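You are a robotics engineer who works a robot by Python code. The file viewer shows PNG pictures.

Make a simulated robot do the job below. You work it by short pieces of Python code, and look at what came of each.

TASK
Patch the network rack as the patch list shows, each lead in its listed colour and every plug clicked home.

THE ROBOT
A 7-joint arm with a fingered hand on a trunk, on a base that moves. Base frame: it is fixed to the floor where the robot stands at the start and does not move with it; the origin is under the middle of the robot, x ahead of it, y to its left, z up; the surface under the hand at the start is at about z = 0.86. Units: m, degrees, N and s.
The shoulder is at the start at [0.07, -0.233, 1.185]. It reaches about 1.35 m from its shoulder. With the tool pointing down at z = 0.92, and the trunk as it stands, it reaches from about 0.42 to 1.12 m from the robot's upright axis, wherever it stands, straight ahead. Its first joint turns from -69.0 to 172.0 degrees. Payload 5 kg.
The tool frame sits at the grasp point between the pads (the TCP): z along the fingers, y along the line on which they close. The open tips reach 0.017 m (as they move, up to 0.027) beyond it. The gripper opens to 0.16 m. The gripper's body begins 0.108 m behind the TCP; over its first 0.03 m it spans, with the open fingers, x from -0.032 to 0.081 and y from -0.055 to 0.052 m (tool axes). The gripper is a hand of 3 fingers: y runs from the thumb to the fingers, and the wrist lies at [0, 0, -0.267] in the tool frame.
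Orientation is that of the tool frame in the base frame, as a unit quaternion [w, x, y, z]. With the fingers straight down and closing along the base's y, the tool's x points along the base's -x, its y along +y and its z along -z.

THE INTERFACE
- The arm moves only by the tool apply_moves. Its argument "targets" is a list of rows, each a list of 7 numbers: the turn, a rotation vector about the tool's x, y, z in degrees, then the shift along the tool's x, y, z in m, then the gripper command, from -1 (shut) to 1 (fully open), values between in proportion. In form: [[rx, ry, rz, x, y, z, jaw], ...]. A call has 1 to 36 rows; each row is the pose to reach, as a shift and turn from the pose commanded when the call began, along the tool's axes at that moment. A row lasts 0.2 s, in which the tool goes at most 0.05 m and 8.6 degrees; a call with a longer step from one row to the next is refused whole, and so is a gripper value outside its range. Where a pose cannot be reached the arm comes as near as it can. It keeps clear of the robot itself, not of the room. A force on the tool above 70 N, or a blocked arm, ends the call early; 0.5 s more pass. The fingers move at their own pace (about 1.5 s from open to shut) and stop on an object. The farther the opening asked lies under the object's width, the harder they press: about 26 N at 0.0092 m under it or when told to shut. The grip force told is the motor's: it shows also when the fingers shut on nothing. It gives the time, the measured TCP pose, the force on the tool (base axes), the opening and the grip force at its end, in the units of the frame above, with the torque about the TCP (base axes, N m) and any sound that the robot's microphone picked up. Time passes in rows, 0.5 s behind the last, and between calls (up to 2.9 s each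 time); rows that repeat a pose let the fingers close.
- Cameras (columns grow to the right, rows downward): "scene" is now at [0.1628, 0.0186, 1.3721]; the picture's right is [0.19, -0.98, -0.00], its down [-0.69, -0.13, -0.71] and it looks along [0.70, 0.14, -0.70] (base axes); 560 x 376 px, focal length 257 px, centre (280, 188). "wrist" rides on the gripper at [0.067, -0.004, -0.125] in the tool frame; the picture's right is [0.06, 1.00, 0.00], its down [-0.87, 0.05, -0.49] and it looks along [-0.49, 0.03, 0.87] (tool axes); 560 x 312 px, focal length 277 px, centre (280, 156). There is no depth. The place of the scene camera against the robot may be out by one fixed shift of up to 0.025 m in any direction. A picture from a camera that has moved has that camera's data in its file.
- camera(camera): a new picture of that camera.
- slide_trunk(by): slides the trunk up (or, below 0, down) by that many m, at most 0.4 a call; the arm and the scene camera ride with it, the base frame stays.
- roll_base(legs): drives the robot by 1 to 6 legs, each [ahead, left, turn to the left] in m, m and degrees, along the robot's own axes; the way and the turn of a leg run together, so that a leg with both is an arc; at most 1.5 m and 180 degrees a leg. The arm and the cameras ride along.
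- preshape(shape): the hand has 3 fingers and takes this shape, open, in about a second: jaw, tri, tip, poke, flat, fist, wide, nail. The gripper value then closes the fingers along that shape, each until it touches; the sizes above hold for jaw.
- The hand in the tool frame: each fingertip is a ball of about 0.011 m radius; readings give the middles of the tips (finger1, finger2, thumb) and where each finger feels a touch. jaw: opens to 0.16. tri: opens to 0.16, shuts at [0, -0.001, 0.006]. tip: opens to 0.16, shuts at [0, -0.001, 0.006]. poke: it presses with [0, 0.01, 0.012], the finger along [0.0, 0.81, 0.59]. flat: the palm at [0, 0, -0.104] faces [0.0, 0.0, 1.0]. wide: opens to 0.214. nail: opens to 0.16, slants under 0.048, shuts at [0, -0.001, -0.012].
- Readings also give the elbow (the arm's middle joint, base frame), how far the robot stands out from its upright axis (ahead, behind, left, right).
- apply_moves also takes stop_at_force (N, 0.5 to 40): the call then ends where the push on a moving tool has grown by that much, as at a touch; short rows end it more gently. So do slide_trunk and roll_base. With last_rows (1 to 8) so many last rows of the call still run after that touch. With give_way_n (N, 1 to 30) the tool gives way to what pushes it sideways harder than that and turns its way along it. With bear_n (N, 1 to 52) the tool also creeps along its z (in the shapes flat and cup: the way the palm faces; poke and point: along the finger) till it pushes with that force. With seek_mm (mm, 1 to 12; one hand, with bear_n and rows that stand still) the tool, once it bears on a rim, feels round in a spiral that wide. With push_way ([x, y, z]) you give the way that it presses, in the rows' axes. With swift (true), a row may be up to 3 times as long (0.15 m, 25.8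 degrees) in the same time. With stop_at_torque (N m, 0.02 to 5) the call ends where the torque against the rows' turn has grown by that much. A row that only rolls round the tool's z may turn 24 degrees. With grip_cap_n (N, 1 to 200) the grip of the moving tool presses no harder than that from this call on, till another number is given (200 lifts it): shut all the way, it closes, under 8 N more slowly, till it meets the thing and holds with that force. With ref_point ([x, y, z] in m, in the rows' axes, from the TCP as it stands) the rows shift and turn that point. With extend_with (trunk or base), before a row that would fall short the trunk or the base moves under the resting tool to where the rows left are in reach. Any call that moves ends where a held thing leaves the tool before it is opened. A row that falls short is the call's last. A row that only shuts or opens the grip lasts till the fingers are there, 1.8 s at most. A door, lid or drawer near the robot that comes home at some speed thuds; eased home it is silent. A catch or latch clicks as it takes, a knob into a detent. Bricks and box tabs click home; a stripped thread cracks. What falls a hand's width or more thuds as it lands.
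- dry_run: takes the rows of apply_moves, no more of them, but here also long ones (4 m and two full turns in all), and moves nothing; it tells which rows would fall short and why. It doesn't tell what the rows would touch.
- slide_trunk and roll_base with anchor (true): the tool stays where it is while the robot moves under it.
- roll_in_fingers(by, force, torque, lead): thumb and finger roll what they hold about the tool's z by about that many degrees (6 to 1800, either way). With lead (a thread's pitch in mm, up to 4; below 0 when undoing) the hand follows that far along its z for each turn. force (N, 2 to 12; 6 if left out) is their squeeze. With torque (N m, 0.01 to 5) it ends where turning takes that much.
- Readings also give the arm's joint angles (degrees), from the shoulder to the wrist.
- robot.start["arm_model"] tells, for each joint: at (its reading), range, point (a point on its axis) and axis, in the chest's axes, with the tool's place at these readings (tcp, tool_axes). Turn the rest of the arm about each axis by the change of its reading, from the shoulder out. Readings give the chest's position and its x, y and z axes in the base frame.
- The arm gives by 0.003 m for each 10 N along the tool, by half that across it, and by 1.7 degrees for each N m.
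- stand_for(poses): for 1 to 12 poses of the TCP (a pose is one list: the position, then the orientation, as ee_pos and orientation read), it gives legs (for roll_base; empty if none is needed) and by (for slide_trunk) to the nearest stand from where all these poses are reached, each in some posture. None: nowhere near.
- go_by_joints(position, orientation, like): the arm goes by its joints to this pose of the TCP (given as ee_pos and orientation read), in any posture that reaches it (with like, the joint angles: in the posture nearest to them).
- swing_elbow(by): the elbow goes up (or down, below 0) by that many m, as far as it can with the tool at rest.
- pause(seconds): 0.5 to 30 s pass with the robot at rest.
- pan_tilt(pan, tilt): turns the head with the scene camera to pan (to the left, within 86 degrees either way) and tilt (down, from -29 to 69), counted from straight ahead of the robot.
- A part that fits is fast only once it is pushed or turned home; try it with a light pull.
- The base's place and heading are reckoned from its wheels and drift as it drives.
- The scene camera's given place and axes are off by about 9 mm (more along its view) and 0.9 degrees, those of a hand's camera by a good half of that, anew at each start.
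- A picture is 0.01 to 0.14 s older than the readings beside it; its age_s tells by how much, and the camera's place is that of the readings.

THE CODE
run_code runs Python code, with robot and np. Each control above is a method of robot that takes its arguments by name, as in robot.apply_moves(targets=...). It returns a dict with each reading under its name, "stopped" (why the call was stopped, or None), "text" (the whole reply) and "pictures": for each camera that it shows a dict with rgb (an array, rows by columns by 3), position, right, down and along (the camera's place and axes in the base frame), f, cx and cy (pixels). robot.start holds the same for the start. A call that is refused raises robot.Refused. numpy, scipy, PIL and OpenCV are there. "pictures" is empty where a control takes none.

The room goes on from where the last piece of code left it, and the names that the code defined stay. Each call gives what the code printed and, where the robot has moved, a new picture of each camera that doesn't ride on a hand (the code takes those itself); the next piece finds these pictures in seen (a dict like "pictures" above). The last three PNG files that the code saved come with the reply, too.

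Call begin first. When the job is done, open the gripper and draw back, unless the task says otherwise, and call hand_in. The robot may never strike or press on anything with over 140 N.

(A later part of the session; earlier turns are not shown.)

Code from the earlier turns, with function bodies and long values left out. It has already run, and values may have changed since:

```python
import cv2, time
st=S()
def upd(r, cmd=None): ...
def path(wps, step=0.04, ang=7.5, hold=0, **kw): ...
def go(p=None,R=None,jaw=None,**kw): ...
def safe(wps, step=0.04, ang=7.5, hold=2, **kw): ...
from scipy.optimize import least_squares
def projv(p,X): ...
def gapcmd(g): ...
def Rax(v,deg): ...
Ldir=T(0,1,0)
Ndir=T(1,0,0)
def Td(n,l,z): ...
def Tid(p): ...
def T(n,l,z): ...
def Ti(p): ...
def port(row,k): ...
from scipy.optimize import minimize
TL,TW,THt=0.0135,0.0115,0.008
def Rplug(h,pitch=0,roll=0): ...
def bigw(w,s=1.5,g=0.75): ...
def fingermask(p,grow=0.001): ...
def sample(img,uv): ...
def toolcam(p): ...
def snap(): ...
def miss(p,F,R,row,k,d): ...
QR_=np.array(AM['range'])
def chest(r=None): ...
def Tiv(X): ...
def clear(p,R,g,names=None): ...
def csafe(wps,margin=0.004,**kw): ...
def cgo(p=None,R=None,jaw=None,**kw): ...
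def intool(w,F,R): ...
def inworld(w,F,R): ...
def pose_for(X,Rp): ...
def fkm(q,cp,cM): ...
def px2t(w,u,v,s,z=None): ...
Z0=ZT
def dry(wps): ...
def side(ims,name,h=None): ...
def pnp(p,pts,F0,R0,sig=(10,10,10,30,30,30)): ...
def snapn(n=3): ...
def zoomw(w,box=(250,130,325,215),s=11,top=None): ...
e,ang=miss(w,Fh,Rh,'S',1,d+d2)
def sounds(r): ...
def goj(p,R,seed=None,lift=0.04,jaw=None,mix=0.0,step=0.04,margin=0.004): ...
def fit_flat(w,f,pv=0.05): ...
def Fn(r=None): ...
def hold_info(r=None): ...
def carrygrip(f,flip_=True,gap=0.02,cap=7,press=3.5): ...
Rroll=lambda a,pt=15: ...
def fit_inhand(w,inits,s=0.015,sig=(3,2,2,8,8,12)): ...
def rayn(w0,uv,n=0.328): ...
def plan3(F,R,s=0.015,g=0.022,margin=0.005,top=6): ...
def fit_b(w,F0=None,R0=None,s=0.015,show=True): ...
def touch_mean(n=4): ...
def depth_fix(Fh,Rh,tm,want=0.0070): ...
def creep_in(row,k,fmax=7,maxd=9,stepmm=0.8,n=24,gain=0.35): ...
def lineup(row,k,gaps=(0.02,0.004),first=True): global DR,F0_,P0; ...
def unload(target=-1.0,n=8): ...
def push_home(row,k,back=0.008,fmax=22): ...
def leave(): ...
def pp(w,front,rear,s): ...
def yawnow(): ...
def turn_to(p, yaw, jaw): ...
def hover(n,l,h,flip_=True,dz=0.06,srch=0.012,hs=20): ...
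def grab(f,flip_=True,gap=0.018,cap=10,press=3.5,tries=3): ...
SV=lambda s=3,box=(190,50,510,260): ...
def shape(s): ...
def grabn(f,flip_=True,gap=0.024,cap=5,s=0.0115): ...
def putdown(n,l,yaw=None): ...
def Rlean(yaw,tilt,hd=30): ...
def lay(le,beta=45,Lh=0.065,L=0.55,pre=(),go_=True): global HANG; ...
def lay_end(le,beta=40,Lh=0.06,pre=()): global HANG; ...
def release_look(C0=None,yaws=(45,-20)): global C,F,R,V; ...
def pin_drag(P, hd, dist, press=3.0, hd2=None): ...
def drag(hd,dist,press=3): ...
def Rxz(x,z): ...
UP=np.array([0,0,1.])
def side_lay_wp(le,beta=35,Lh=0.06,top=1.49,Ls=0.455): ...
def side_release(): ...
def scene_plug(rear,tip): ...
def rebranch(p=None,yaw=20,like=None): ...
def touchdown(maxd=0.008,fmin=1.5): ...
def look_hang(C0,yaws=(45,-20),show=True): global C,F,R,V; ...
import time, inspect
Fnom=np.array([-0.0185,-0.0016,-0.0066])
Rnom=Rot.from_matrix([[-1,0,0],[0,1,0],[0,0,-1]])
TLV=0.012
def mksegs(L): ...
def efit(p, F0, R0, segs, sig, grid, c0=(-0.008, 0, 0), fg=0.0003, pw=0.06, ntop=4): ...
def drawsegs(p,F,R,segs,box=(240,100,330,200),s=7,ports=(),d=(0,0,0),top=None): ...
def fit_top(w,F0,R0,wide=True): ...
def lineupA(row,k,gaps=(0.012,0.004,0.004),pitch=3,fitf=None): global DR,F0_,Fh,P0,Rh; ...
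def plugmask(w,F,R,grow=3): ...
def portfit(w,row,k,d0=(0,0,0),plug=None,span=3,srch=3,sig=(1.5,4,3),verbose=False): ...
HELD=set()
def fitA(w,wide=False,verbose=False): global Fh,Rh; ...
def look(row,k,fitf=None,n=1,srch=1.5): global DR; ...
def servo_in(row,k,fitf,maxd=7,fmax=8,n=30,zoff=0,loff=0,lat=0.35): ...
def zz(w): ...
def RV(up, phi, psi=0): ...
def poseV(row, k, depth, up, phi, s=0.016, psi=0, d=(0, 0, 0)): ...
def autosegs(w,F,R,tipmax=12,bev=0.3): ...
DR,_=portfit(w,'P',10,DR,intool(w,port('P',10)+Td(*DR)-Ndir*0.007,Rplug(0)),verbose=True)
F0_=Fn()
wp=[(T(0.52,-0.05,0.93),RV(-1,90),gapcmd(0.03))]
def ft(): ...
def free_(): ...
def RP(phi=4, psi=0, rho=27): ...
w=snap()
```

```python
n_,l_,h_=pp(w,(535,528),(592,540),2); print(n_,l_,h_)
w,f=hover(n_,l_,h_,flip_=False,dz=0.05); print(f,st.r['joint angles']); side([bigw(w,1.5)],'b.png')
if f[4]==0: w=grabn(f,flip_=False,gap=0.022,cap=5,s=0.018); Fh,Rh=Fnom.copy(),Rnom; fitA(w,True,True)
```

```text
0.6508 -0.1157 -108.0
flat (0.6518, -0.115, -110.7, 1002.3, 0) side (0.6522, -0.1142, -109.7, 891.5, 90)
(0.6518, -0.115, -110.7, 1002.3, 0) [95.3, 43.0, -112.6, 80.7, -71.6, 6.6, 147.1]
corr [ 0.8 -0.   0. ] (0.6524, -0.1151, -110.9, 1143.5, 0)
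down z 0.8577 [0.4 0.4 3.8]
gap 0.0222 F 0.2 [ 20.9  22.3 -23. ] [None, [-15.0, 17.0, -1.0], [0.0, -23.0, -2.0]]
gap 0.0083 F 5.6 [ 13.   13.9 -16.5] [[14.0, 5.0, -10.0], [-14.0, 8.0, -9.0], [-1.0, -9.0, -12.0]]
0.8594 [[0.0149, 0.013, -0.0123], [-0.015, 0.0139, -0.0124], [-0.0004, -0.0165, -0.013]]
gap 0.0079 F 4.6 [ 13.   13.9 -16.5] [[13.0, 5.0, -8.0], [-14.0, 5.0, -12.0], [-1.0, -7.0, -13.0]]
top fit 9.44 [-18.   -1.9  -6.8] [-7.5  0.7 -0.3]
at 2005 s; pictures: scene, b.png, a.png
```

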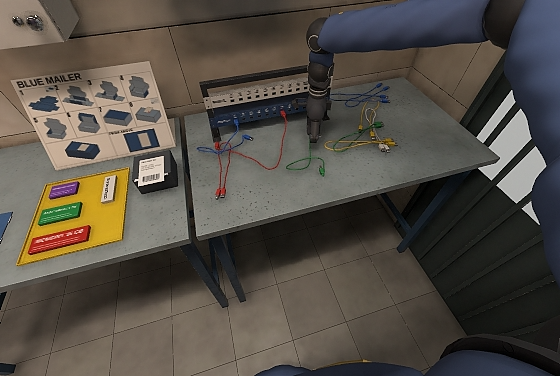

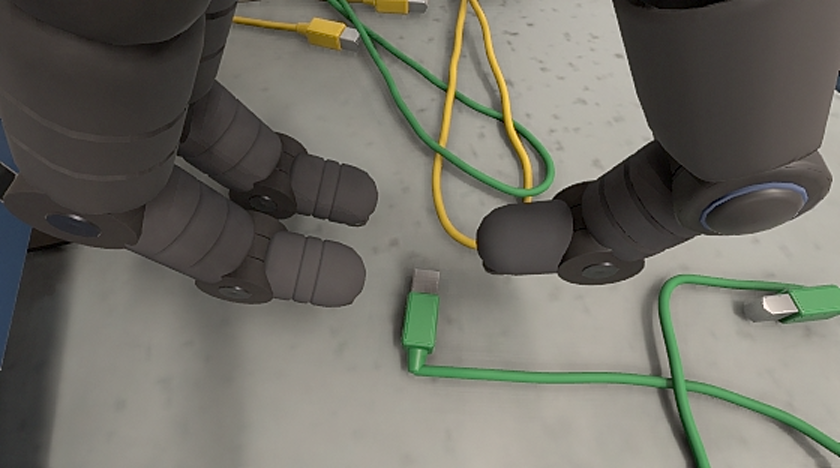

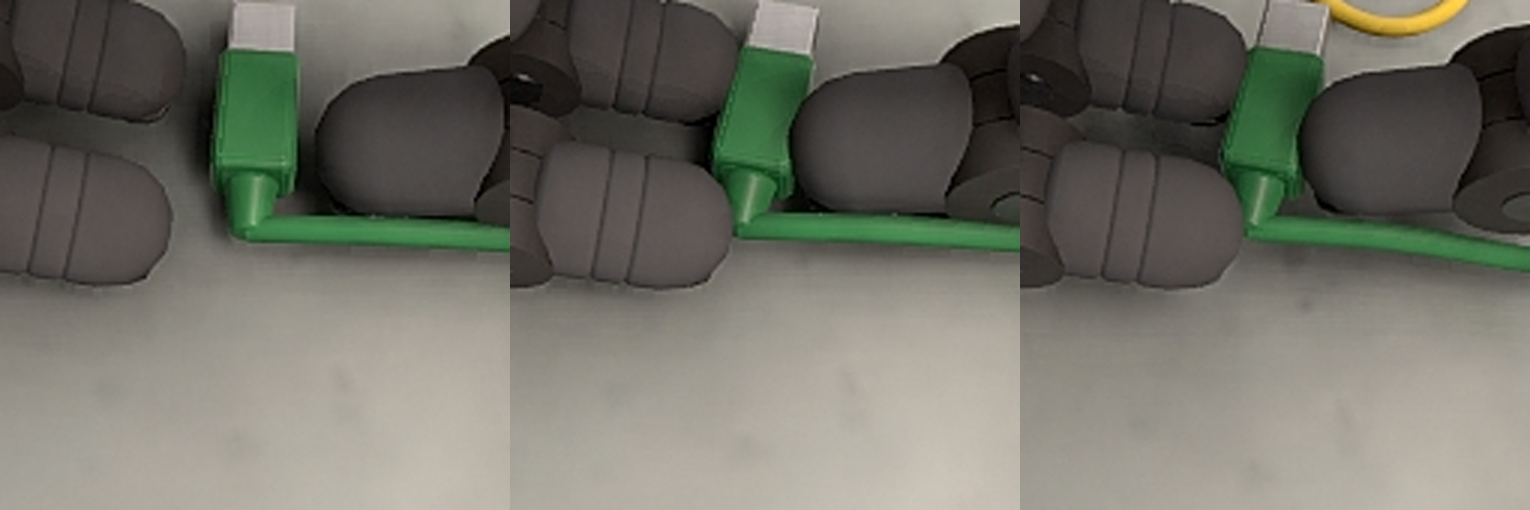

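```python
REF=None
def mkref(w,row,k,d):
    global REF
    a,b=np.meshgrid(np.arange(-0.042,0.0421,0.0007),np.arange(0.005,0.024,0.0008)); P=port(row,k)+a.reshape(-1,1)*Ldir+b.reshape(-1,1)*UP
    uv=projv(w,P+Td(*d)); ok=(uv[:,0]>10)&(uv[:,0]<549)&(uv[:,1]>10)&(uv[:,1]<301); P,uv=P[ok],uv[ok]
    ok=~fingermask(w,0.002)[uv[:,1].astype(int),uv[:,0].astype(int)]; REF=(P[ok],sample(hp(w),uv[ok])[:,0],(row,k))
def hp(w):
    g=np.log(w['rgb'].astype('f4').mean(2)+12); return (cv2.GaussianBlur(g,(0,0),0.8)-cv2.GaussianBlur(g,(0,0),4))[...,None]
def texfit(w,d0):
    P,v0,_=REF; img=hp(w); d0=np.array(d0)*1000
    def ncc(v):
        x=sample(img,np.clip(projv(w,P+Td(*v/1000)),2,[557,309]))[:,0]; return (x@v0)/np.sqrt((x@x)*(v0@v0))
    cost=lambda v:-ncc(v)+0.004*(((v-d0)/[1,3,2])**2).sum(); g=np.arange(-2,2.1,1.0)
    v=min((cost(d0+[0,a,b]),a,b) for a in g for b in g); v=d0+[0,v[1],v[2]]
    s=minimize(cost,v,method='Nelder-Mead',options=dict(initial_simplex=v+np.vstack([np.zeros(3),np.eye(3)*0.5]),xatol=0.03,fatol=1e-4)); return s.x/1000,ncc(s.x)
def look(row,k,fitf=None,n=1,srch=2):
    global DR
    w=snapn(n) if n>1 else snap()
    if fitf: fitf(w)
    d,q_=portfit(w,row,k,DR,(Fh,Rh),srch=srch)
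    if q_[0]>0.45 and q_[1]>14: DR=d; mkref(w,row,k,d)
    elif REF is not None and REF[2]==(row,k):
        d,c=texfit(w,DR)
        if c>0.5: DR=d
        else: print('weak tex fit %.2f'%c)
    elif q_[0]>0.3 and q_[1]>5: DR=d
    else: print('weak port fit',np.round(q_,2))
    e,ang=miss(w,Fh,Rh,row,k,DR); e=e*1000; los=Tid(port(row,k)-w['position']); w['los']=los/np.linalg.norm(los); return w,e,ang
def depth_in(w,e):
    # slide along the line of sight till the tip is on the socket's axis
    s=w['los']; t=(e[1:]@s[1:])/(s[1:]@s[1:]); return -(e[0]-t*s[0])
def approach(row,k,fitf,gap=1.5,tol=(0.3,0.6),n=8,off=(0,0)):
    log=[]
    for i in range(n):
        w,e,ang=look(row,k,fitf if i<2 else None); e=e+[0,*off]; log.append(str(np.round(e,1).tolist()))
        if abs(e[0]-gap)<1.2 and abs(e[1])<tol[0] and abs(e[2])<tol[1]: break
        g=1.0 if i==0 else 0.6
        r=go(st.p+Td((e[0]-gap)*(0.9 if i==0 else 0.7)/1000,e[1]*g/1000,e[2]*g/1000),step=0.005,hold=3,stop_at_force=4)
    print('approach',' '.join(log),ang.round(1)); return w,e
def feed_in(row,k,fitf,maxd=7,fmax=11,n=22,wig=True):
    log=[]; res='n'; f=Fn()-F0_; dep=-2; stuck=0; e=np.zeros(3)
    for i in range(n):
        sd=np.clip(np.where(abs(f[1:])>0.7,f[1:],0)*0.3,-0.8,0.8)
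        if f[0]>-1.5 and dep<0.5 and i: sd=sd+np.clip([e[1]*0.5,0],-0.4,0.4)
        dn=1.3 if np.linalg.norm(f[1:])<2.5 else 0.4
        if f[0]<-7.5 and dep<4.5 and wig:
            stuck+=1; dn=0.3; sd=sd+[[0.8,0],[-1.6,0],[0.8,1.0],[0,-2.0],[0,1.0]][(stuck-1)%5]
        r=go(st.p+Td(dn,*sd)/1000,hold=2); f=Fn()-F0_; w,e,ang=look(row,k,fitf if (f[0]<-3 and i%2) else None)
        dep=depth_in(w,e) if f[0]<-1.5 else -e[0]
        log.append('%.1f(%.1f,%.1f)F%s%s'%(dep,e[1],e[2],np.round(f,1).tolist(),sounds(r) or ''))
        if any('snap' in s_ for s_ in sounds(r)): res='snap'; break
        if dep>maxd: res='deep'; break
        if f[0]<-5 and dep<1.0: res='rim'; break
        if f[0]<-fmax or stuck>6: res='force'; break
    print(' '.join(log),res); return w,dep,res
def stageA(k=10,row='P',via=True):
    global DR,F0_,REF
    go(jaw=-1,hold=2,grip_cap_n=10); DR=np.array([0.001,-0.001,0.001]); REF=None; X=port(row,k); Rp=Rplug(0,3,0)
    p,Rt=pose_for(X-Ndir*0.03-Rp.apply([TL,0,0]),Rp)
    if via: safe([(st.p+[0,0,max(0,0.93-st.p[2])],st.R,-1)],step=0.02); safe(turn_to(p+Td(-0.05,0,-0.03),0,-1),step=0.025)
    csafe([(p,Rt,-1)],step=0.02,hold=3); w=snapn(2); fitA(w,True,True); F0_=Fn()
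    p,Rt=pose_for(X-Ndir*0.011-Rp.apply([TL,0,0]),Rp); go(p,Rt,step=0.01,hold=3,stop_at_force=5); look(row,k,None,srch=4)
    for t in range(3):
        approach(row,k,fitA); F0_=Fn(); w,dep,res=feed_in(row,k,fitA)
        if dep>3: break
        go(st.p-Ndir*0.011,hold=3)
    hold_info(); side([zoomw(w,(230,80,350,200),5,200)],'a.png'); return dep,res
dep,res=stageA(10)
```

```text
top fit 7.05 [-19.2  -1.8  -6.7] [-7.9  0.5 -0.1]
approach [11.5, -0.3, 3.3] [2.3, -1.4, -0.5] [2.3, -0.6, -0.6] [1.6, -0.4, -0.5] [0.7, -0.5, 0.8] [1.2, -0.3, 0.3] [0.4 2.5 0.4]
-0.6(-0.0,-0.0)F[0.4, -0.2, 0.1] 0.6(0.1,-0.2)F[0.2, 0.3, 0.2] 1.3(-0.0,0.9)F[-0.2, 0.1, -0.1] 2.3(-0.3,0.0)F[0.2, 0.1, -0.6] 2.6(-0.2,0.6)F[-4.4, 1.6, -0.8] 2.2(-0.2,1.3)F[-4.2, 0.8, -1.6] 2.8(-0.0,1.5)F[-7.3, -0.3, -0.3] 2.8(-0.3,1.4)F[-9.3, -1.5, 0.0] 2.6(-0.3,1.3)F[-8.3, -1.6, 1.2] 2.7(-0.3,1.0)F[-8.1, 0.6, 0.7] 3.6(-0.2,0.7)F[-8.3, 0.2, -0.7] 2.8(-0.7,3.1)F[-7.6, 0.4, 1.4] 3.8(-1.1,2.4)F[-6.5, -0.3, 0.2] 6.3(-0.2,-0.1)F[-10.7, -0.8, 1.1] 7.6(-0.3,-0.0)F[-10.9, 0.1, 1.2] deep
gap 0.0068 F 10.0 [ 10.9  13.9 -17.2] [[12.0, 4.0, -8.0], [-15.0, 7.0, -12.0], [-1.0, -7.0, -13.0]]
at 2029 s; pictures: scene, a.png
```

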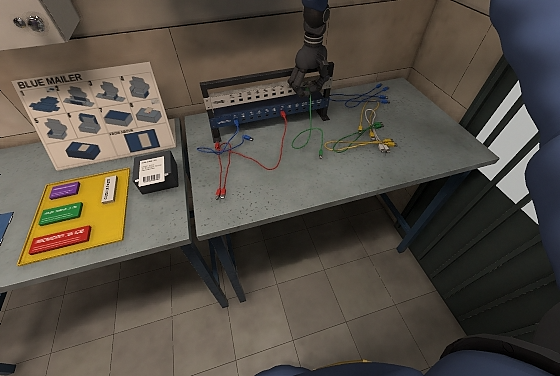

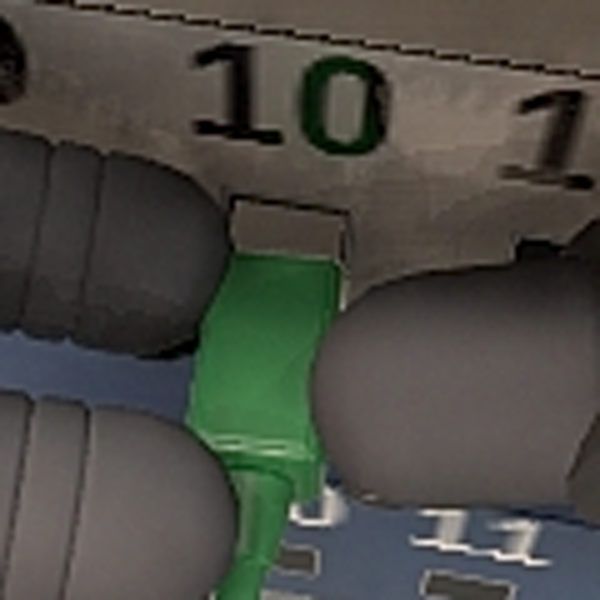

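```python
def releaseA(row,k):
    unload(); f=Fn()-F0_; go(st.p+Td(0,*np.clip(f[1:]*0.3,-1,1)/1000),hold=2)
    go(jaw=gapcmd(0.024),hold=5); go(st.p+Td(-0.004,0,0.03),step=0.01,hold=1); w=snap(); go(st.p+Td(-0.10,0,0.06),hold=1); HELD.add((row,k)); shape('jaw'); go(jaw=gapcmd(0.045),hold=2); return w
CP=np.array([0.0079,-0.001,0.0055]); QP=[40,53,-70,96,30,-28,85]
def poseP(row,k,depth,s=0.014,d=(0,0,0),phi=4,psi=0):
    R=RP(phi,psi,30); return port(row,k)+Td(*d)-Ndir*(TLV-depth+s)-R.apply(CP),R
w0=releaseA('P',10)
p,R=poseP('P',10,0.006); goj(p+Td(-0.07,0.03,0.02),R,QP,lift=0.02); print(st.r['joint angles'],Ti(st.r['elbow']))
cgo(p+Td(-0.03,0.025,0.0),hold=3,step=0.02,stop_at_force=4); w=snapn(2); side([zoomw(w0,(230,120,350,260),3,200),bigw(w,1.8)],'a.png')
```

```text
[61.3, 61.2, -99.6, 111.4, 47.9, -42.7, 89.2] [ 0.1252 -0.4363  1.2262]
at 2051 s; pictures: scene, a.png
```

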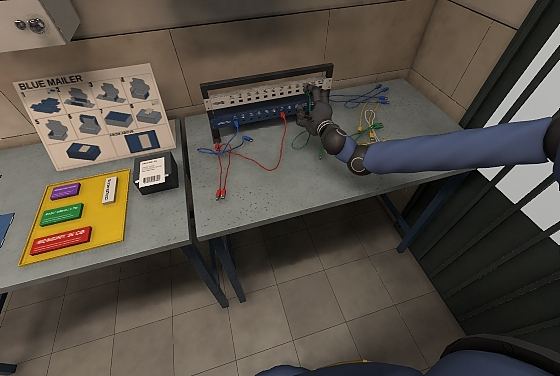

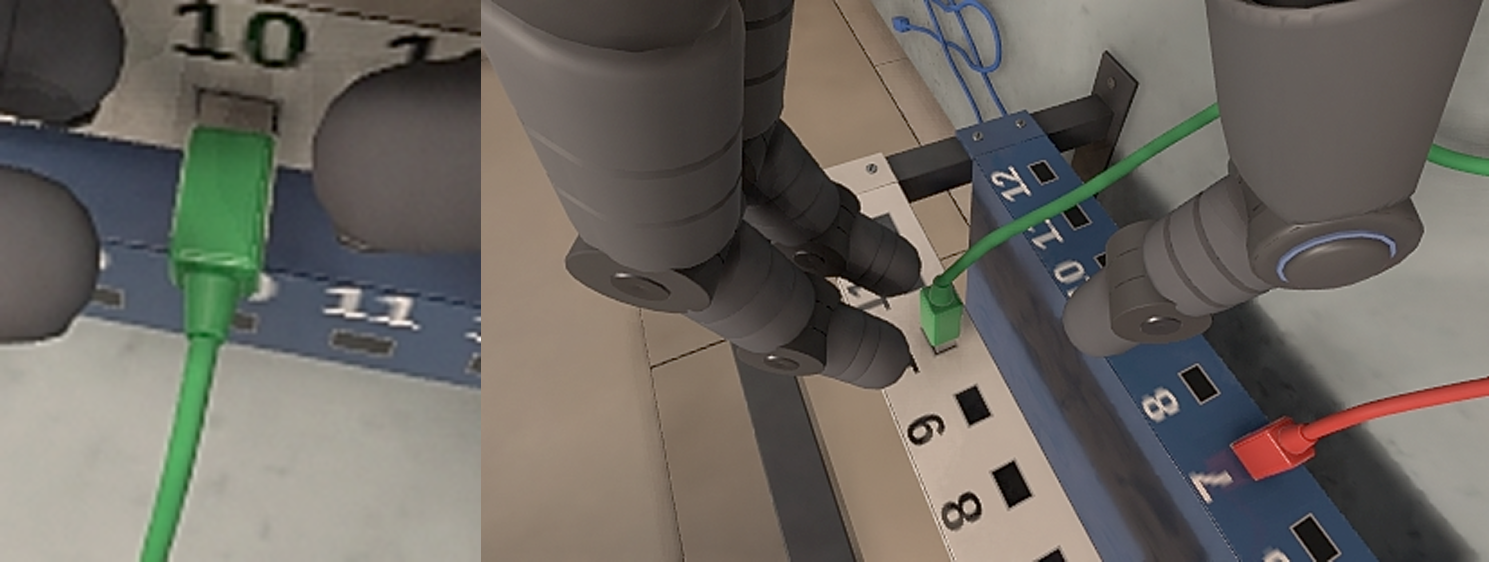

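```python
def fit_staged(w,row,k,dep0=0.0055,srch=4):
    global DR
    F=port(row,k)+Td(*DR)-Ndir*(TLV-dep0); d,q_=portfit(w,row,k,DR,intool(w,F,Rplug(0)),srch=srch); DR=d
    F=port(row,k)+Td(*d)-Ndir*(TLV-dep0); F0,R0=intool(w,F,Rplug(0)); sg=autosegs(w,F0,R0,6)
    F1,R1,sc,v=efit(w,F0,R0,sg,(1.5,0.4,0.4,3,5,3),[[-1.5,0,1.5],[0],[0],[-3,0,3],[-3,0,3,6],[0]],c0=(0.006,0,0))
    print('rack',(d*1000).round(1),np.round(q_,1),'plug %.1f'%sc,v.round(1)); return F1,R1,v,sg
def zP(w,F=None,R=None,sg=None,ports=(),s=5,box=(225,115,345,225)):
    return drawsegs(w,F,R,sg,box=box,s=s,ports=ports,d=DR,top=220) if F is not None else zoomw(w,box,s,220)
DR=np.zeros(3); F1,R1,v,sg=fit_staged(w,'P',10); a=zP(w,F1,R1,sg,[('P',8),('P',9)]); dep=0.0055+v[0]/1000
p,R=poseP('P',10,dep,d=DR); off=st.p-w['tcp']; F0_=Fn()
path([(p+off+Td(-0.004,0.022,0.002),R,st.jaw),(p+off+Td(-0.002,0,-0.001),R,st.jaw),(p+off+Td(-0.002,0,-0.001),R,gapcmd(0.022))],step=0.008,hold=3,stop_at_force=3)
w=snapn(2); F1,R1,v,sg=fit_staged(w,'P',10,dep,2); b=zP(w,F1,R1,sg,[('P',8),('P',9)]); dep+=v[0]/1000
p,R=poseP('P',10,dep,d=DR); e=p-w['tcp']; print((Tid(e)*1000).round(1),(Fn()-F0_).round(1),dep); side([a,b],'a.png')
```

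```text
rack [ 1.3 -1.2  2.2] [ 1.3 41.2] plug 9.5 [ 0.2  0.1  0.1  3.9  5.1 -1. ]
rack [ 2.2 -1.2  2.5] [ 1.1 39.3] plug 7.6 [ 0.4 -0.1  0.3  4.7  4.5 -0.8]
[ 4.3  2.1 -0.3] [-0.3  0.   0.3] 0.006138391376949618
at 2056 s; pictures: scene, a.png
```

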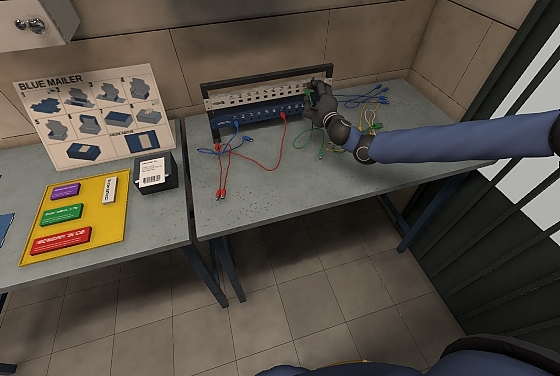

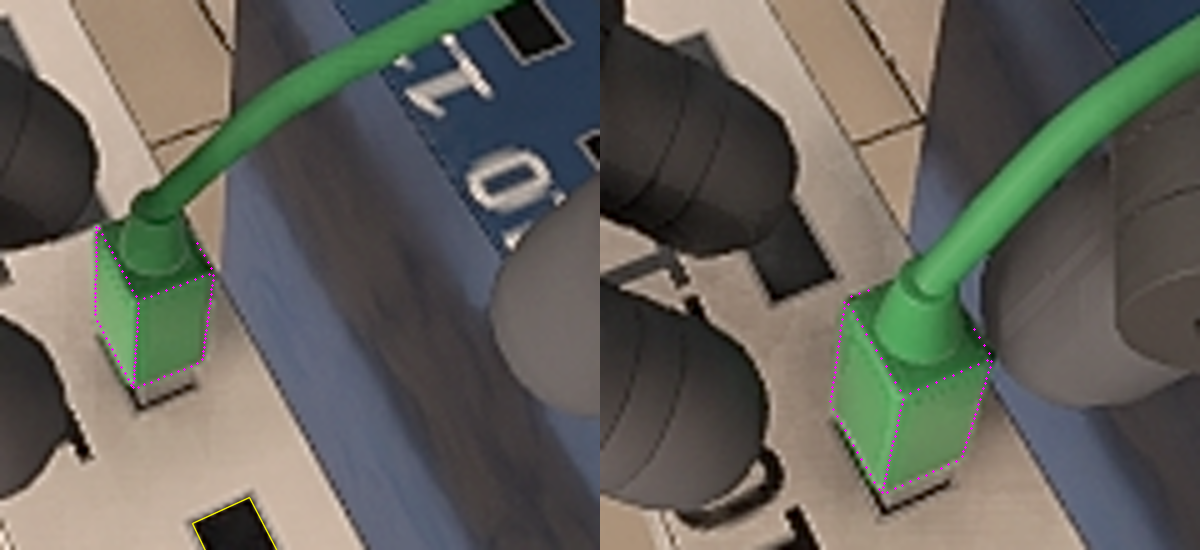

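```python
go(st.p+e+Td(0,-0.02*np.sin(np.radians(v[3])),-0.0008),hold=3); w1=snapn(2); F0_=Fn(); ims=[zP(w1,s=4)]
for cap in(4,10):
    go(jaw=-1,hold=7 if cap==4 else 4,grip_cap_n=cap); hold_info(); print((Fn()-F0_).round(1),ft()); w=snapn(2); ims.append(zP(w,s=4))
side(ims,'a.png')
```

```text
gap 0.0033 F 3.9 [ 12.2   2.9 -15.8] [[11.0, 5.0, 7.0], None, [4.0, -7.0, 4.0]]
[0.2 0.2 0.3] [[14.4, 12.2, 6.2], [-15.3, 2.9, 4.8], [0.1, -15.8, 3.8]]
gap 0.0004 F 9.8 [ 12.2  -0.3 -13.2] [[11.0, 5.0, 7.0], None, [3.0, -6.0, 4.0]]
[0.4 0.2 0.6] [[14.4, 12.2, 6.2], [-14.3, -0.3, 4.0], [0.3, -13.2, 3.8]]
at 2060 s; pictures: scene, a.png
```

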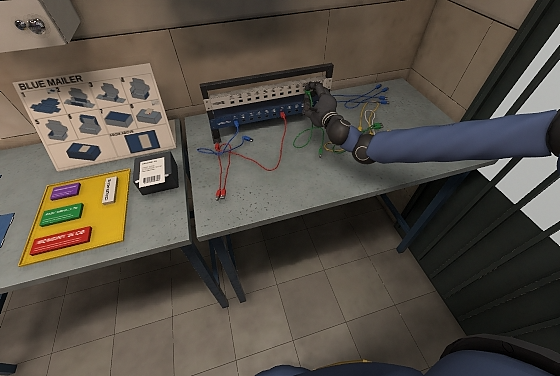

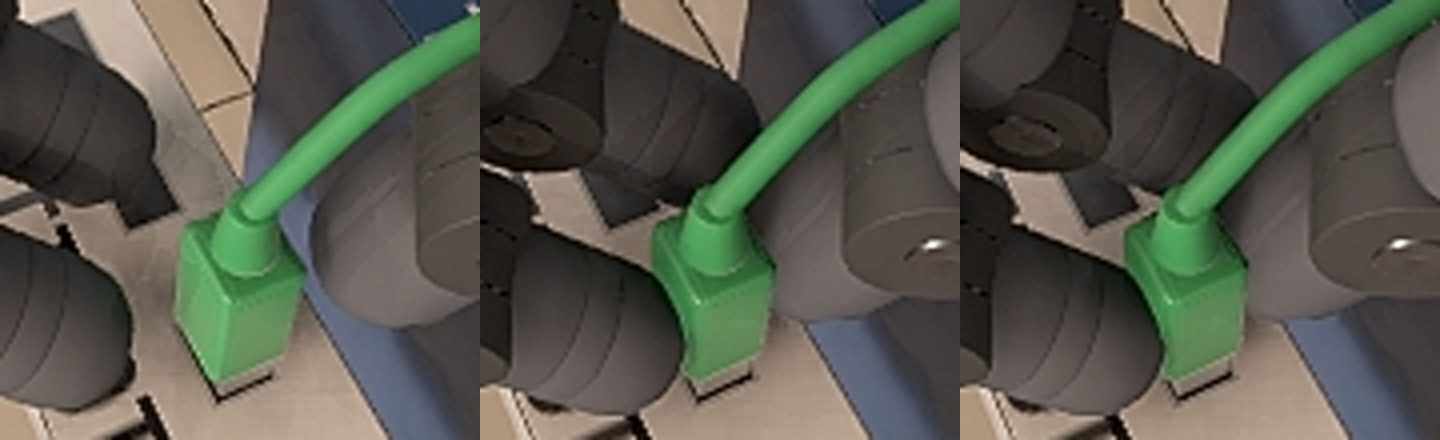

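```python
def pdesc(): 
    R=RP(0,0,30); return (R.apply(Fh-CP)@np.stack([Ndir,Ldir,UP],1)*1000).round(1),((Rplug(0).inv()*R*Rh).as_euler('ZYX',degrees=True)*[1,-1,1]).round(1)
def fitP(w,wide=False,verbose=False,tipmax=12):
    global Fh,Rh,SGP
    SGP=autosegs(w,Fh,Rh,tipmax); R=RP(0,0,30)
    g=[[-1.5,0,1.5],[-1.2,0,1.2],[-1.2,0,1.2],[-6,-3,0,3,6],[-4,0,4],[0]] if wide else [[0],[0],[0],[-2,0,2],[0],[0]]
    Fh,Rh,sc,v=efit(w,Fh,Rh,SGP,(1.5,1.2,0.8,5,4,3) if wide else (0.6,0.5,0.4,2.5,1.5,1.2),g,c0=(-0.013,0,0),ntop=3 if wide else 1)
    if verbose: print('pinch fit %.1f'%sc,*pdesc())
    return sc
Fh,Rh=intool(w,*inworld(w1,*intool(w1,port('P',10)+Td(*DR)-Ndir*(TLV-dep)+Td(0,-0.0005,0),Rplug(4,2,0)))); fitP(w,True,True,6); a=zP(w,Fh,Rh,SGP)
log=[]
for i in range(8):
    r=go(st.p-Ndir*0.002,hold=2); log.append(np.round(Fn()-F0_,1).tolist())
print(log); go(st.p-Ndir*0.025,step=0.01,hold=3); HELD.clear(); hold_info(); w=snapn(2); fitP(w,True,True); side([a,zP(w,Fh,Rh,SGP)],'a.png')
```

```text
pinch fit 6.7 [13.8  2.8  2.1] [13.   2.5 -0.1]
[[3.2, 0.7, 0.5], [4.1, 0.9, 0.1], [0.4, 0.4, -0.0], [0.2, -0.0, 0.2], [0.4, 0.3, 0.1], [0.1, 0.4, -0.4], [0.2, 0.1, 0.1], [-0.1, -0.0, -0.2]]
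gap 0.0001 F 4.7 [ 12.1   1.6 -13.9] [[11.0, 5.0, 7.0], None, [4.0, -5.0, 5.0]]
pinch fit 15.4 [14.2  4.9  1.5] [20.2 -2.9  3.9]
at 2069 s; pictures: scene, a.png
```

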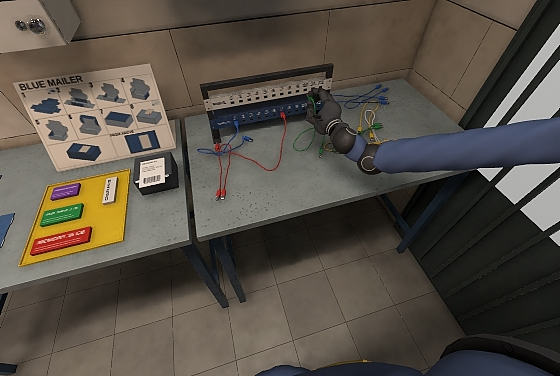

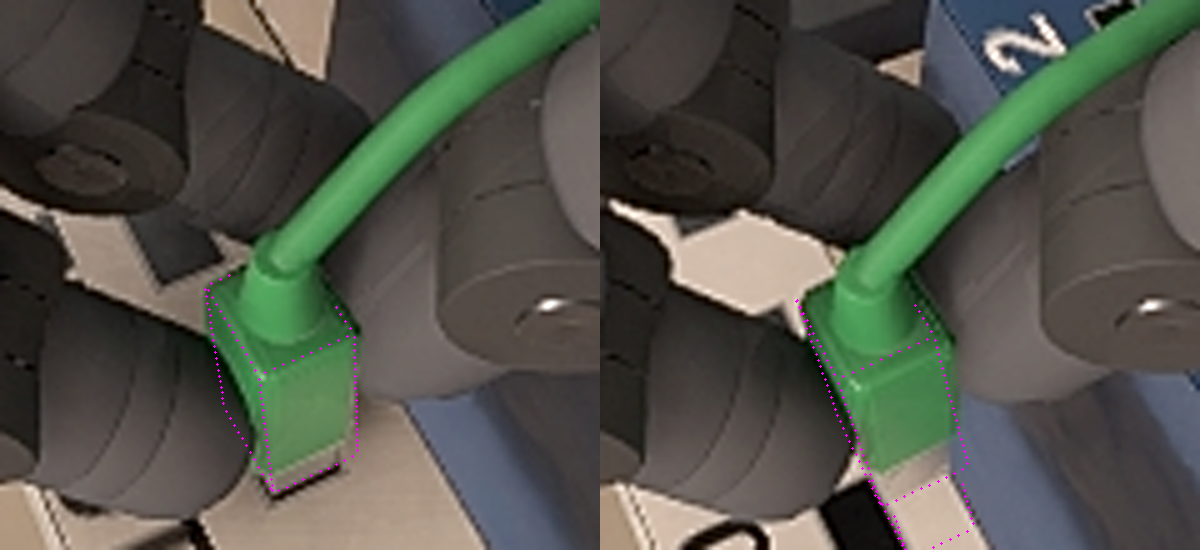

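```python
def uz(x,y,box=(225,115,345,225),s=5): return np.array([560-(box[0]+x/s),312-(box[1]+y/s)])
def pnpP(w,pts,box=(225,115,345,225),s=5):
    global Fh,Rh
    R0=RP(0,0,30).inv()*Rplug(0); F0=CP+R0.apply([0.014,0,0]); F,R,e=pnp(toolcam(w),[(np.array(a)/1000,uz(*b,box,s)) for a,b in pts],F0,R0,sig=(3,2,1.5,15,15,8)); Fh,Rh=F,R; print('pnp %.2f'%e,*pdesc())
pnpP(w,[((-22.5,6.4,5.25),(260,385)),((-22.5,6.4,-5.25),(355,350)),((-22.5,-6.4,5.25),(205,300)),((-0.3,6.4,5.25),(277,472)),((-0.3,6.4,-5.25),(352,441)),((12,5.75,4.25),(293,507)),((12,5.75,-4.25),(350,478))])
a=zP(w,Fh,Rh,autosegs(w,Fh,Rh)); fitP(w,False,True); b=zP(w,Fh,Rh,SGP)
for cap in(10,14,18):
    go(jaw=-1,hold=4,grip_cap_n=cap); hold_info(); print(ft()); w=snapn(2); fitP(w,False,True)
c=zP(w,Fh,Rh,SGP); fm=fingermask(w,0.0003); w_=dict(w); w_['rgb']=np.where(fm[...,None],w['rgb']//2+np.array([60,0,0],'u1'),w['rgb']); side([a,b],'a.png'); side([c,zP(w_)],'b.png')
```

```text
pnp 0.67 [21.7 -1.6 -0.6] [ 6.3 -1.9  0.5]
pinch fit 8.8 [21.7 -1.7 -0.5] [ 4.9 -1.6  0.5]
gap 0.0001 F 4.5 [ 12.1   1.6 -13.9] [[11.0, 5.0, 7.0], None, [5.0, -6.0, 4.0]]
[[15.7, 12.1, 7.9], [-15.3, 1.6, 4.8], [-0.5, -13.9, 4.9]]
pinch fit 8.9 [21.6 -1.7 -0.4] [ 4.8 -1.4  0.6]
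gap 0.0001 F 6.1 [ 12.1   0.3 -13.9] [[11.0, 5.0, 6.0], None, [4.0, -6.0, 5.0]]
[[15.7, 12.1, 7.9], [-15.2, 0.3, 5.2], [-0.5, -13.9, 4.9]]
pinch fit 7.8 [21.6 -1.8 -0.4] [ 4.8 -2.2  0.4]
gap 0.0001 F 8.0 [ 12.1   0.3 -13.9] [[11.0, 5.0, 7.0], None, [3.0, -6.0, 6.0]]
[[15.7, 12.1, 7.9], [-15.2, 0.3, 5.2], [-0.5, -13.9, 4.9]]
pinch fit 8.8 [21.4 -1.9 -0.1] [ 4.6 -2.1  0.1]
at 2072 s; pictures: scene, a.png, b.png
```

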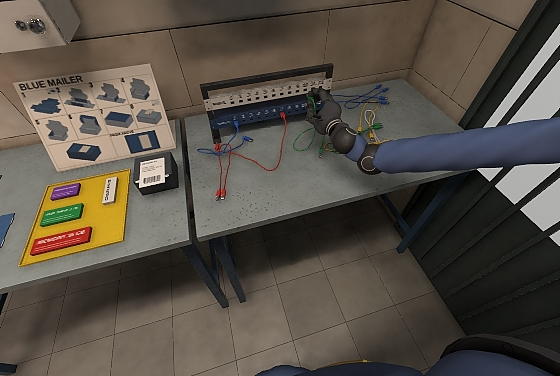

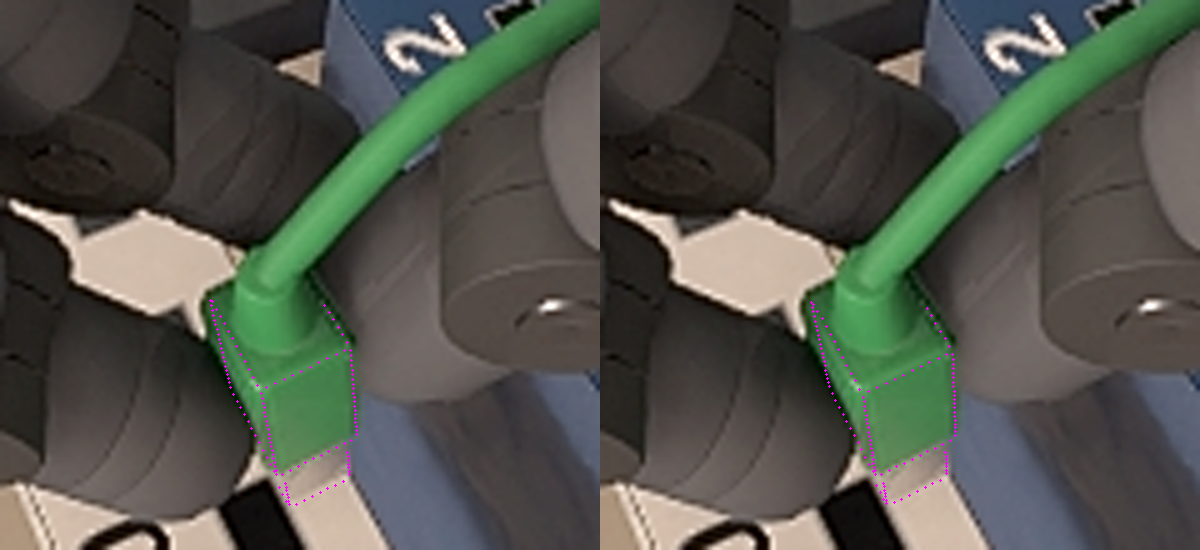

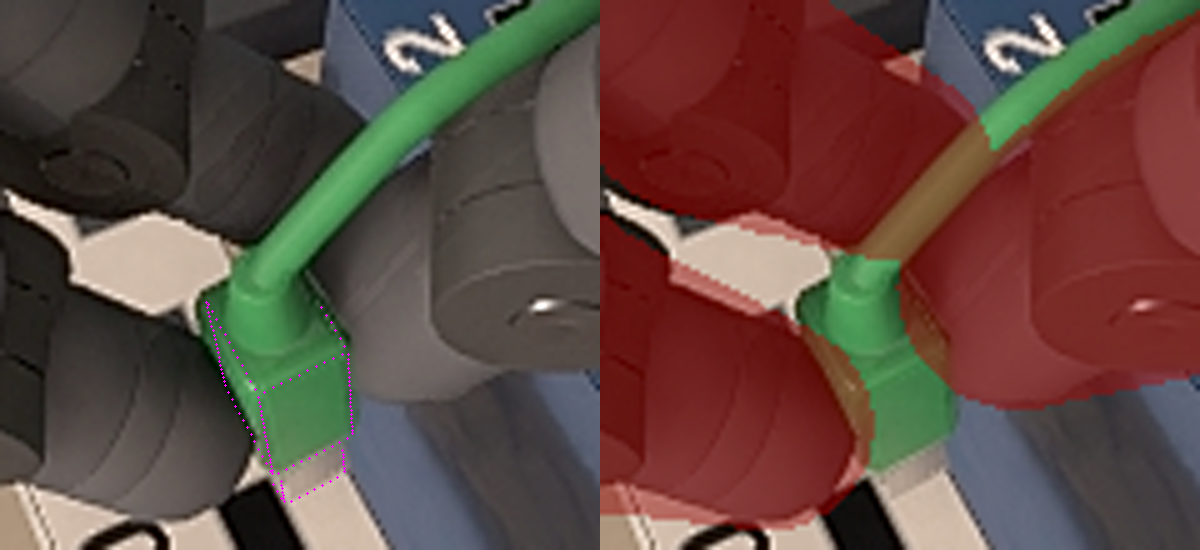

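```python
go(jaw=-1,hold=3,grip_cap_n=24); hold_info(); w=snapn(2); fitP(w,False,True)
def poseI(row,k,gap,pitch=0,d=(0,0,0),yaw=0):
    Rp=Rplug(yaw,pitch,0); return pose_for(port(row,k)+Td(*d)-Ndir*gap-Rp.apply([TL,0,0]),Rp)
for pt in(0,-3,-5):
    p,R=poseI('S',2,-0.012,pt); print(pt,clear(p,R,0.004,['table']),clear(p,R,0.014,['table']),Tid(R.apply([0,0,1])).round(3))
p,R=poseI('S',2,0.025,-4); p1=T(0.69,Ti(st.p)[1],1.02); p2=T(0.69,Ti(p)[1],1.02)
wp=[(p1,st.R,-1),(p2,R,-1),(p+Td(-0.02,0,0.02),R,-1)]; print(dry(wp)); csafe(wp,step=0.025); go(p,R,step=0.008,hold=3,stop_at_force=4); hold_info(); print(st.r['joint angles'],Ti(st.r['elbow']),Fn().round(1))
w=snapn(2); fitP(w,False,True); DR=np.array([0.001,-0.001,0.002]); REF=None; w,e,ang=look('S',2,None,2,srch=4); print(e.round(1),ang.round(1),DR)
side([zP(w,Fh,Rh,SGP,[('S',2),('S',3),('S',4)]),bigw(w,1.6)],'a.png')
```

```text
gap 0.0001 F 11.1 [ 12.1  -0.5 -13.1] [[11.0, 6.0, 8.0], None, [3.0, -5.0, 5.0]]
pinch fit 7.9 [21.  -1.9 -0.2] [ 4.9 -1.5  0.3]
0 (-0.0012840586691561379, 'table') (-0.005618475362917694, 'table') [ 0.996 -0.085  0.027]
-3 (0.0031544566185725126, 'table') (-0.0011912294142585184, 'table') [ 0.996 -0.085 -0.025]
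-5 (0.006190185417087393, 'table') (0.0018436032743566338, 'table') [ 0.995 -0.085 -0.06 ]
every row is in reach
fingertips at the last pose, as now bent (base frame): [[0.582, 0.355, 0.963], [0.584, 0.335, 0.937], [0.578, 0.353, 0.934]]
Traceback (most recent call last):
  File "code251", line 7, in <module>
    wp=[(p1,st.R,-1),(p2,R,-1),(p+Td(-0.02,0,0.02),R,-1)]; print(dry(wp)); csafe(wp,step=0.025); go(p,R,step=0.008,hold=3,stop_at_force=4); hold_info(); print(st.r['joint angles'],Ti(st.r['elbow']),Fn().round(1))
                                                                           ~~~~~^^^^^^^^^^^^^^^
  File "code62", line 42, in csafe
    return safe(wps,**kw)
  File "code11", line 11, in safe
    if r['stopped']: raise RuntimeError('STOPPED '+r['stopped'])
                     ^^^^^^^^^^^^^^^^^^^^^^^^^^^^^^^^^^^^^^^^^^^
RuntimeError: STOPPED stopped in row 9: the arm was blocked (forearm on something outside); the commanded pose is now the measured one
at 2078 s; pictures: scene
```

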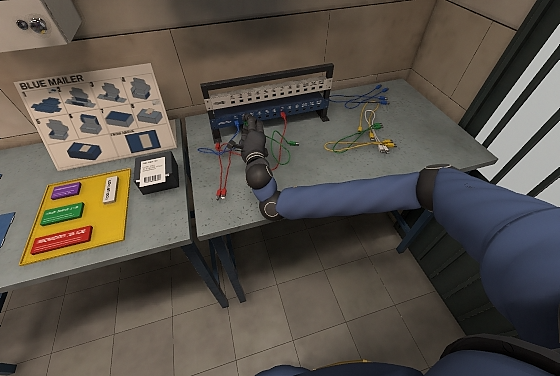

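```python
print(st.r['text'][:900]); print(Ti(st.pm),Ti(st.r['elbow'])); q=np.array(st.r['joint angles']); cp,cR=chest(); pp_,RR,pts,axs=fkm(q,cp,cR.as_matrix()); print([Ti(np.array(x)).round(3).tolist() for x in pts])
go(st.p+[0,0,0.04],step=0.015,hold=2); hold_info(); print(Fn().round(1),Ti(st.r['elbow']))
```

```text
clock: 2077.5
ee_pos: [0.5703, 0.3452, 0.9758]
orientation: [0.258, 0.567, 0.446, 0.642]
force: [0.9, -0.4, -0.2]
moment: [0.0, 0.0, -0.01]
finger_gap: 0.0001
gripper_force: 10.8
shape: jaw
fingertips: [[0.0157, 0.0121, 0.0079], [-0.0144, -0.0012, 0.0039], [-0.0005, -0.0122, 0.0042]]
touch: [[0.0114, 0.0061, 0.0078], -, [0.0007, -0.0055, 0.0057]]
joint angles: [46.5, 34.2, -87.2, 102.8, 71.4, -47.5, 56.0]
elbow: [0.2573, -0.1851, 1.0448]
joints allow a turn about the tool's z of: [150.0, -230.0]
the forearm leant on something, up to 33 N
trunk travel left (down, up): [-0.768, 0.172]
robot x, y, heading: [-0.3275, 0.1408, 21.7]
stands out: [0.936, 0.28, 0.28, 0.602]
chest position: [-0.3233, 0.1371, 1.3777]
chest axes: [[0.929, 0.3702, -0.0023], [-0.3701, 0.929, 0.003], [0.0032, -0.002, 1.0]]
head pan, tilt: [-18.1, 50.1]
stops so far: 2
stopped in row 9: the arm was blocked (forearm on s
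[0.6917 0.1399 0.9758] [ 0.211  -0.2449  1.0448]
[[-0.151, 0.12, 1.378], [-0.149, 0.032, 1.378], [-0.046, -0.061, 1.282], [0.21, -0.246, 1.046], [0.355, 0.138, 0.931], [0.423, 0.163, 0.991], [0.478, 0.159, 0.989]]
gap 0.0001 F 10.7 [ 12.1  -1.2 -12.2] [[11.0, 6.0, 8.0], None, [2.0, -5.0, 6.0]]
[-0.3 -0.4 -0.3] [ 0.2151 -0.2506  1.0579]
at 2079 s; pictures: scene
```

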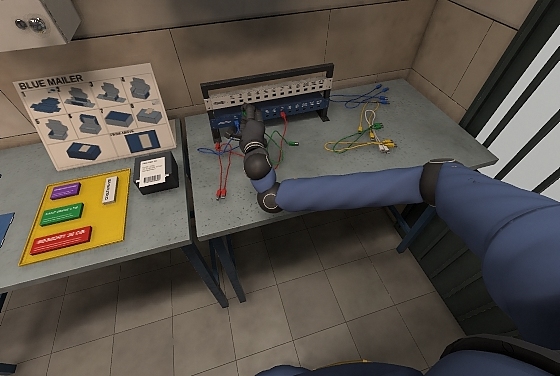

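```python
def armclear(q,ch=None):
    cp,cR=ch or chest(); _,_,pts,_=fkm(np.array(q,float),cp,cR.as_matrix()); P=Tiv(np.array(pts)); out=9
    for a,b,ra,rb in((P[3],P[4],0.065,0.07),(P[4],P[5],0.06,0.05),(P[5],P[6],0.05,0.045)):
        for t in np.linspace(0,1,12):
            x=a+(b-a)*t; out=min(out,np.hypot(max(0.3635-x[0],0),max(x[2]-Z0,0))-(ra+(rb-ra)*t))
    return out
def family(p,R,ch,q0=(46,34,-87,100,60,-45,60)):
    cp,cR=ch; cM=cR.as_matrix(); Mt=R.as_matrix(); out=[]; q=np.array(q0,float)
    for j3 in np.arange(-80,-146,-10):
        def res(q):
            pp,RR,pts,axs=fkm(q,cp,cM); return np.r_[(pp-p)*100,(RR-Mt).ravel()*20,(q[2]-j3)*0.1]
        s=least_squares(res,np.clip(q,QR_[:,0]+.1,QR_[:,1]-.1),bounds=(QR_[:,0],QR_[:,1]),x_scale=20,max_nfev=60); q=s.x
        if np.linalg.norm(res(q)[:12])<0.1: out.append((q.round(),Ti(np.array(fkm(q,cp,cM)[2][3])).round(2),round(armclear(q,ch),3)))
    return out
cp,cR=chest(); p,R=poseI('S',2,-0.012,-4)
for dn,dl,dz in((0,0,0),(0,0,0.15),(-0.1,0,0.1),(0,0.15,0.1),(-0.1,0.15,0.1)):
    print(dn,dl,dz)
    for o in family(p,R,(cp+Td(dn,dl,dz),cR)): print('  ',*o)
```

```text
0 0 0
   [ 43.  31. -80.  91.  60. -42.  65.] [ 0.2  -0.22  1.01] -0.04
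   [ 49.  32. -90.  91.  63. -46.  69.] [ 0.23 -0.22  1.05] -0.041
   [  56.   32. -100.   91.   66.  -51.   74.] [ 0.26 -0.22  1.09] -0.041
   [  62.   31. -110.   90.   69.  -55.   79.] [ 0.29 -0.22  1.13] -0.04
   [  68.   29. -120.   90.   72.  -60.   84.] [ 0.32 -0.2   1.17] -0.037
   [  74.   26. -130.   89.   74.  -65.   90.] [ 0.35 -0.18  1.21] -0.032
   [  79.   23. -140.   89.   74.  -71.   98.] [ 0.37 -0.15  1.25] -0.023
0 0 0.15
   [ 36.  25. -80.  74.  58. -30.  73.] [ 0.17 -0.16  1.11] -0.022
   [ 42.  26. -90.  74.  62. -36.  78.] [ 0.21 -0.17  1.14] -0.024
   [  47.   26. -100.   73.   64.  -41.   83.] [ 0.24 -0.17  1.17] -0.025
   [  52.   25. -110.   73.   67.  -47.   89.] [ 0.26 -0.16  1.2 ] -0.024
   [  58.   23. -120.   72.   68.  -53.   94.] [ 0.29 -0.15  1.23] -0.021
   [  63.   21. -130.   72.   69.  -60.  101.] [ 0.32 -0.13  1.26] -0.015
   [  67.   18. -140.   72.   68.  -67.  109.] [ 0.34 -0.11  1.29] -0.006
-0.1 0 0.1
   [ 44.  22. -80.  67.  49. -32.  81.] [ 0.13 -0.14  1.1 ] -0.019
   [ 49.  23. -90.  66.  51. -37.  87.] [ 0.16 -0.15  1.13] -0.019
   [  54.   23. -100.   66.   52.  -43.   94.] [ 0.18 -0.15  1.16] -0.016
   [  59.   23. -110.   66.   52.  -48.  102.] [ 0.21 -0.15  1.2 ] -0.01
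   [  64.   22. -120.   66.   51.  -54.  110.] [ 0.23 -0.14  1.23] -0.002
   [  70.   20. -130.   67.   48.  -59.  120.] [ 0.25 -0.12  1.27] 0.011
   [  75.   17. -140.   68.   42.  -65.  133.] [ 0.27 -0.1   1.31] 0.029
0 0.15 0.1
   [ 38.  39. -80.  84.  53. -31.  80.] [ 0.15 -0.14  1.12] -0.018
   [ 44.  40. -90.  83.  56. -35.  85.] [ 0.18 -0.14  1.15] -0.019
   [  50.   40. -100.   83.   59.  -39.   89.] [ 0.2  -0.14  1.18] -0.018
   [  56.   39. -110.   82.   62.  -43.   94.] [ 0.23 -0.14  1.21] -0.016
   [  62.   37. -120.   82.   64.  -48.   98.] [ 0.26 -0.13  1.24] -0.014
   [  67.   35. -130.   81.   66.  -52.  103.] [ 0.29 -0.11  1.27] -0.01
   [  72.   32. -140.   81.   68.  -58.  109.] [ 0.31 -0.09  1.3 ] -0.003
-0.1 0.15 0.1
   [ 44.  33. -80.  70.  44. -28.  89.] [ 0.1  -0.09  1.13] -0.01
   [ 49.  34. -90.  69.  47. -32.  95.] [ 0.13 -0.1   1.16] -0.009
   [  55.   34. -100.   69.   48.  -36.  101.] [ 0.15 -0.1   1.19] -0.006
   [  60.   34. -110.   69.   49.  -41.  107.] [ 0.17 -0.09  1.22] -0.002
   [  65.   32. -120.   69.   50.  -46.  114.] [ 0.2  -0.08  1.25] 0.005
   [  70.   30. -130.   69.   50.  -51.  121.] [ 0.22 -0.07  1.28] 0.014
   [  74.   27. -140.   69.   48.  -56.  130.] [ 0.24 -0.05  1.31] 0.025
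at 2079 s; pictures: none, as the robot has not moved
```

```python
def bestfam(p,R,ch):
    o=[x for x in family(p,R,ch) if x[1][1]>-0.56 and x[0][2]>=-140]; return max(o,key=lambda x:x[2]) if o else None
t0=time.time()
for k in(2,10):
  p,R=poseI('S',k,-0.012,-4); print('S',k)
  for dn,dl,dz in((-0.2,0,0),(-0.2,0,0.15),(-0.2,0.2,0.1),(-0.1,0.3,0.1),(-0.1,0,0.16),(-0.15,-0.1,0.1),(0,0.4,0.15),(-0.25,0,-0.1)):
    print('  ',dn,dl,dz,bestfam(p,R,(cp+Td(dn,dl,dz),cR)))
p,R=poseI('S',2,-0.012,-4)
for ps in(-30,-15,15,30):
    R2=Rax(UP,ps)*R
    for dz in(0,0.15): print(ps,dz,bestfam(p,R2,(cp+Td(0,0,dz),cR)))
print(time.time()-t0)
```

```text
S 2
   -0.2 0 0 (array([  79.,   18., -130.,   63.,   27.,  -56.,  138.]), array([ 0.18, -0.11,  1.25]), np.float64(0.029))
   -0.2 0 0.15 (array([  65.,   10., -130.,   40.,   30.,  -48.,  142.]), array([ 0.15, -0.03,  1.27]), np.float64(0.029))
   -0.2 0.2 0.1 (array([  70.,   26., -130.,   50.,   36.,  -41.,  138.]), array([0.14, 0.02, 1.27]), np.float64(0.029))
   -0.1 0.3 0.1 (array([  74.,   36., -140.,   65.,   48.,  -45.,  134.]), array([0.2 , 0.03, 1.32]), np.float64(0.028))
   -0.1 0 0.16 (array([  69.,   14., -140.,   60.,   41.,  -63.,  136.]), array([ 0.26, -0.07,  1.32]), np.float64(0.029))
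   -0.15 -0.1 0.1 (array([  70.,    9., -130.,   56.,   33.,  -61.,  134.]), array([ 0.22, -0.12,  1.26]), np.float64(0.029))
   0 0.4 0.15 (array([  67.,   44., -140.,   67.,   60.,  -40.,  128.]), array([0.24, 0.07, 1.34]), np.float64(0.02))
   -0.25 0 -0.1 (array([  82.,   20., -120.,   63.,   20.,  -52.,  134.]), array([ 0.14, -0.12,  1.18]), np.float64(0.029))
S 10
   -0.2 0 0 (array([  78.,   34., -130.,   63.,   34.,  -41.,  135.]), array([ 0.13, -0.25,  1.25]), np.float64(0.029))
   -0.2 0 0.15 (array([  64.,   24., -130.,   39.,   36.,  -36.,  143.]), array([ 0.12, -0.16,  1.27]), np.float64(0.029))
   -0.2 0.2 0.1 (array([  64.,   32., -130.,   32.,   37.,  -23.,  150.]), array([ 0.09, -0.04,  1.24]), np.float64(0.029))
   -0.1 0.3 0.1 (array([  68.,   43., -140.,   45.,   47.,  -27.,  149.]), array([ 0.15, -0.03,  1.29]), np.float64(0.029))
   -0.1 0 0.16 (array([  68.,   30., -140.,   59.,   48.,  -48.,  136.]), array([ 0.21, -0.22,  1.33]), np.float64(0.029))
   -0.15 -0.1 0.1 (array([  75.,   24., -140.,   61.,   39.,  -53.,  140.]), array([ 0.2 , -0.27,  1.31]), np.float64(0.029))
   0 0.4 0.15 (array([  59.,   47., -140.,   39.,   55.,  -24.,  153.]), array([0.19, 0.04, 1.3 ]), np.float64(0.029))
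   -0.25 0 -0.1 (array([  86.,   34., -130.,   63.,   25.,  -39.,  141.]), array([ 0.09, -0.25,  1.22]), np.float64(0.029))
-30 0 None
-30 0.15 None
-15 0 (array([  86.,   18., -140.,   91.,   25.,  -94.,  146.]), array([ 0.4 , -0.11,  1.31]), np.float64(0.029))
-15 0.15 (array([  67.,   12., -140.,   67.,   69.,  -85.,  108.]), array([ 0.35, -0.05,  1.28]), np.float64(-0.009))
15 0 (array([  81.,   30., -140.,   92.,   62.,  -52.,  107.]), array([ 0.35, -0.22,  1.27]), np.float64(-0.005))
15 0.15 (array([  68.,   24., -140.,   74.,   64.,  -47.,  113.]), array([ 0.33, -0.16,  1.31]), np.float64(0.003))
30 0 (array([  82.,   35., -140.,   90.,   56.,  -31.,  113.]), array([ 0.33, -0.26,  1.28]), np.float64(0.006))
30 0.15 (array([ 39.,  36., -80.,  77.,  34.,  -3.,  87.]), array([ 0.16, -0.27,  1.16]), np.float64(0.01))
2.0689637660980225
at 2079 s; pictures: none, as the robot has not moved
```

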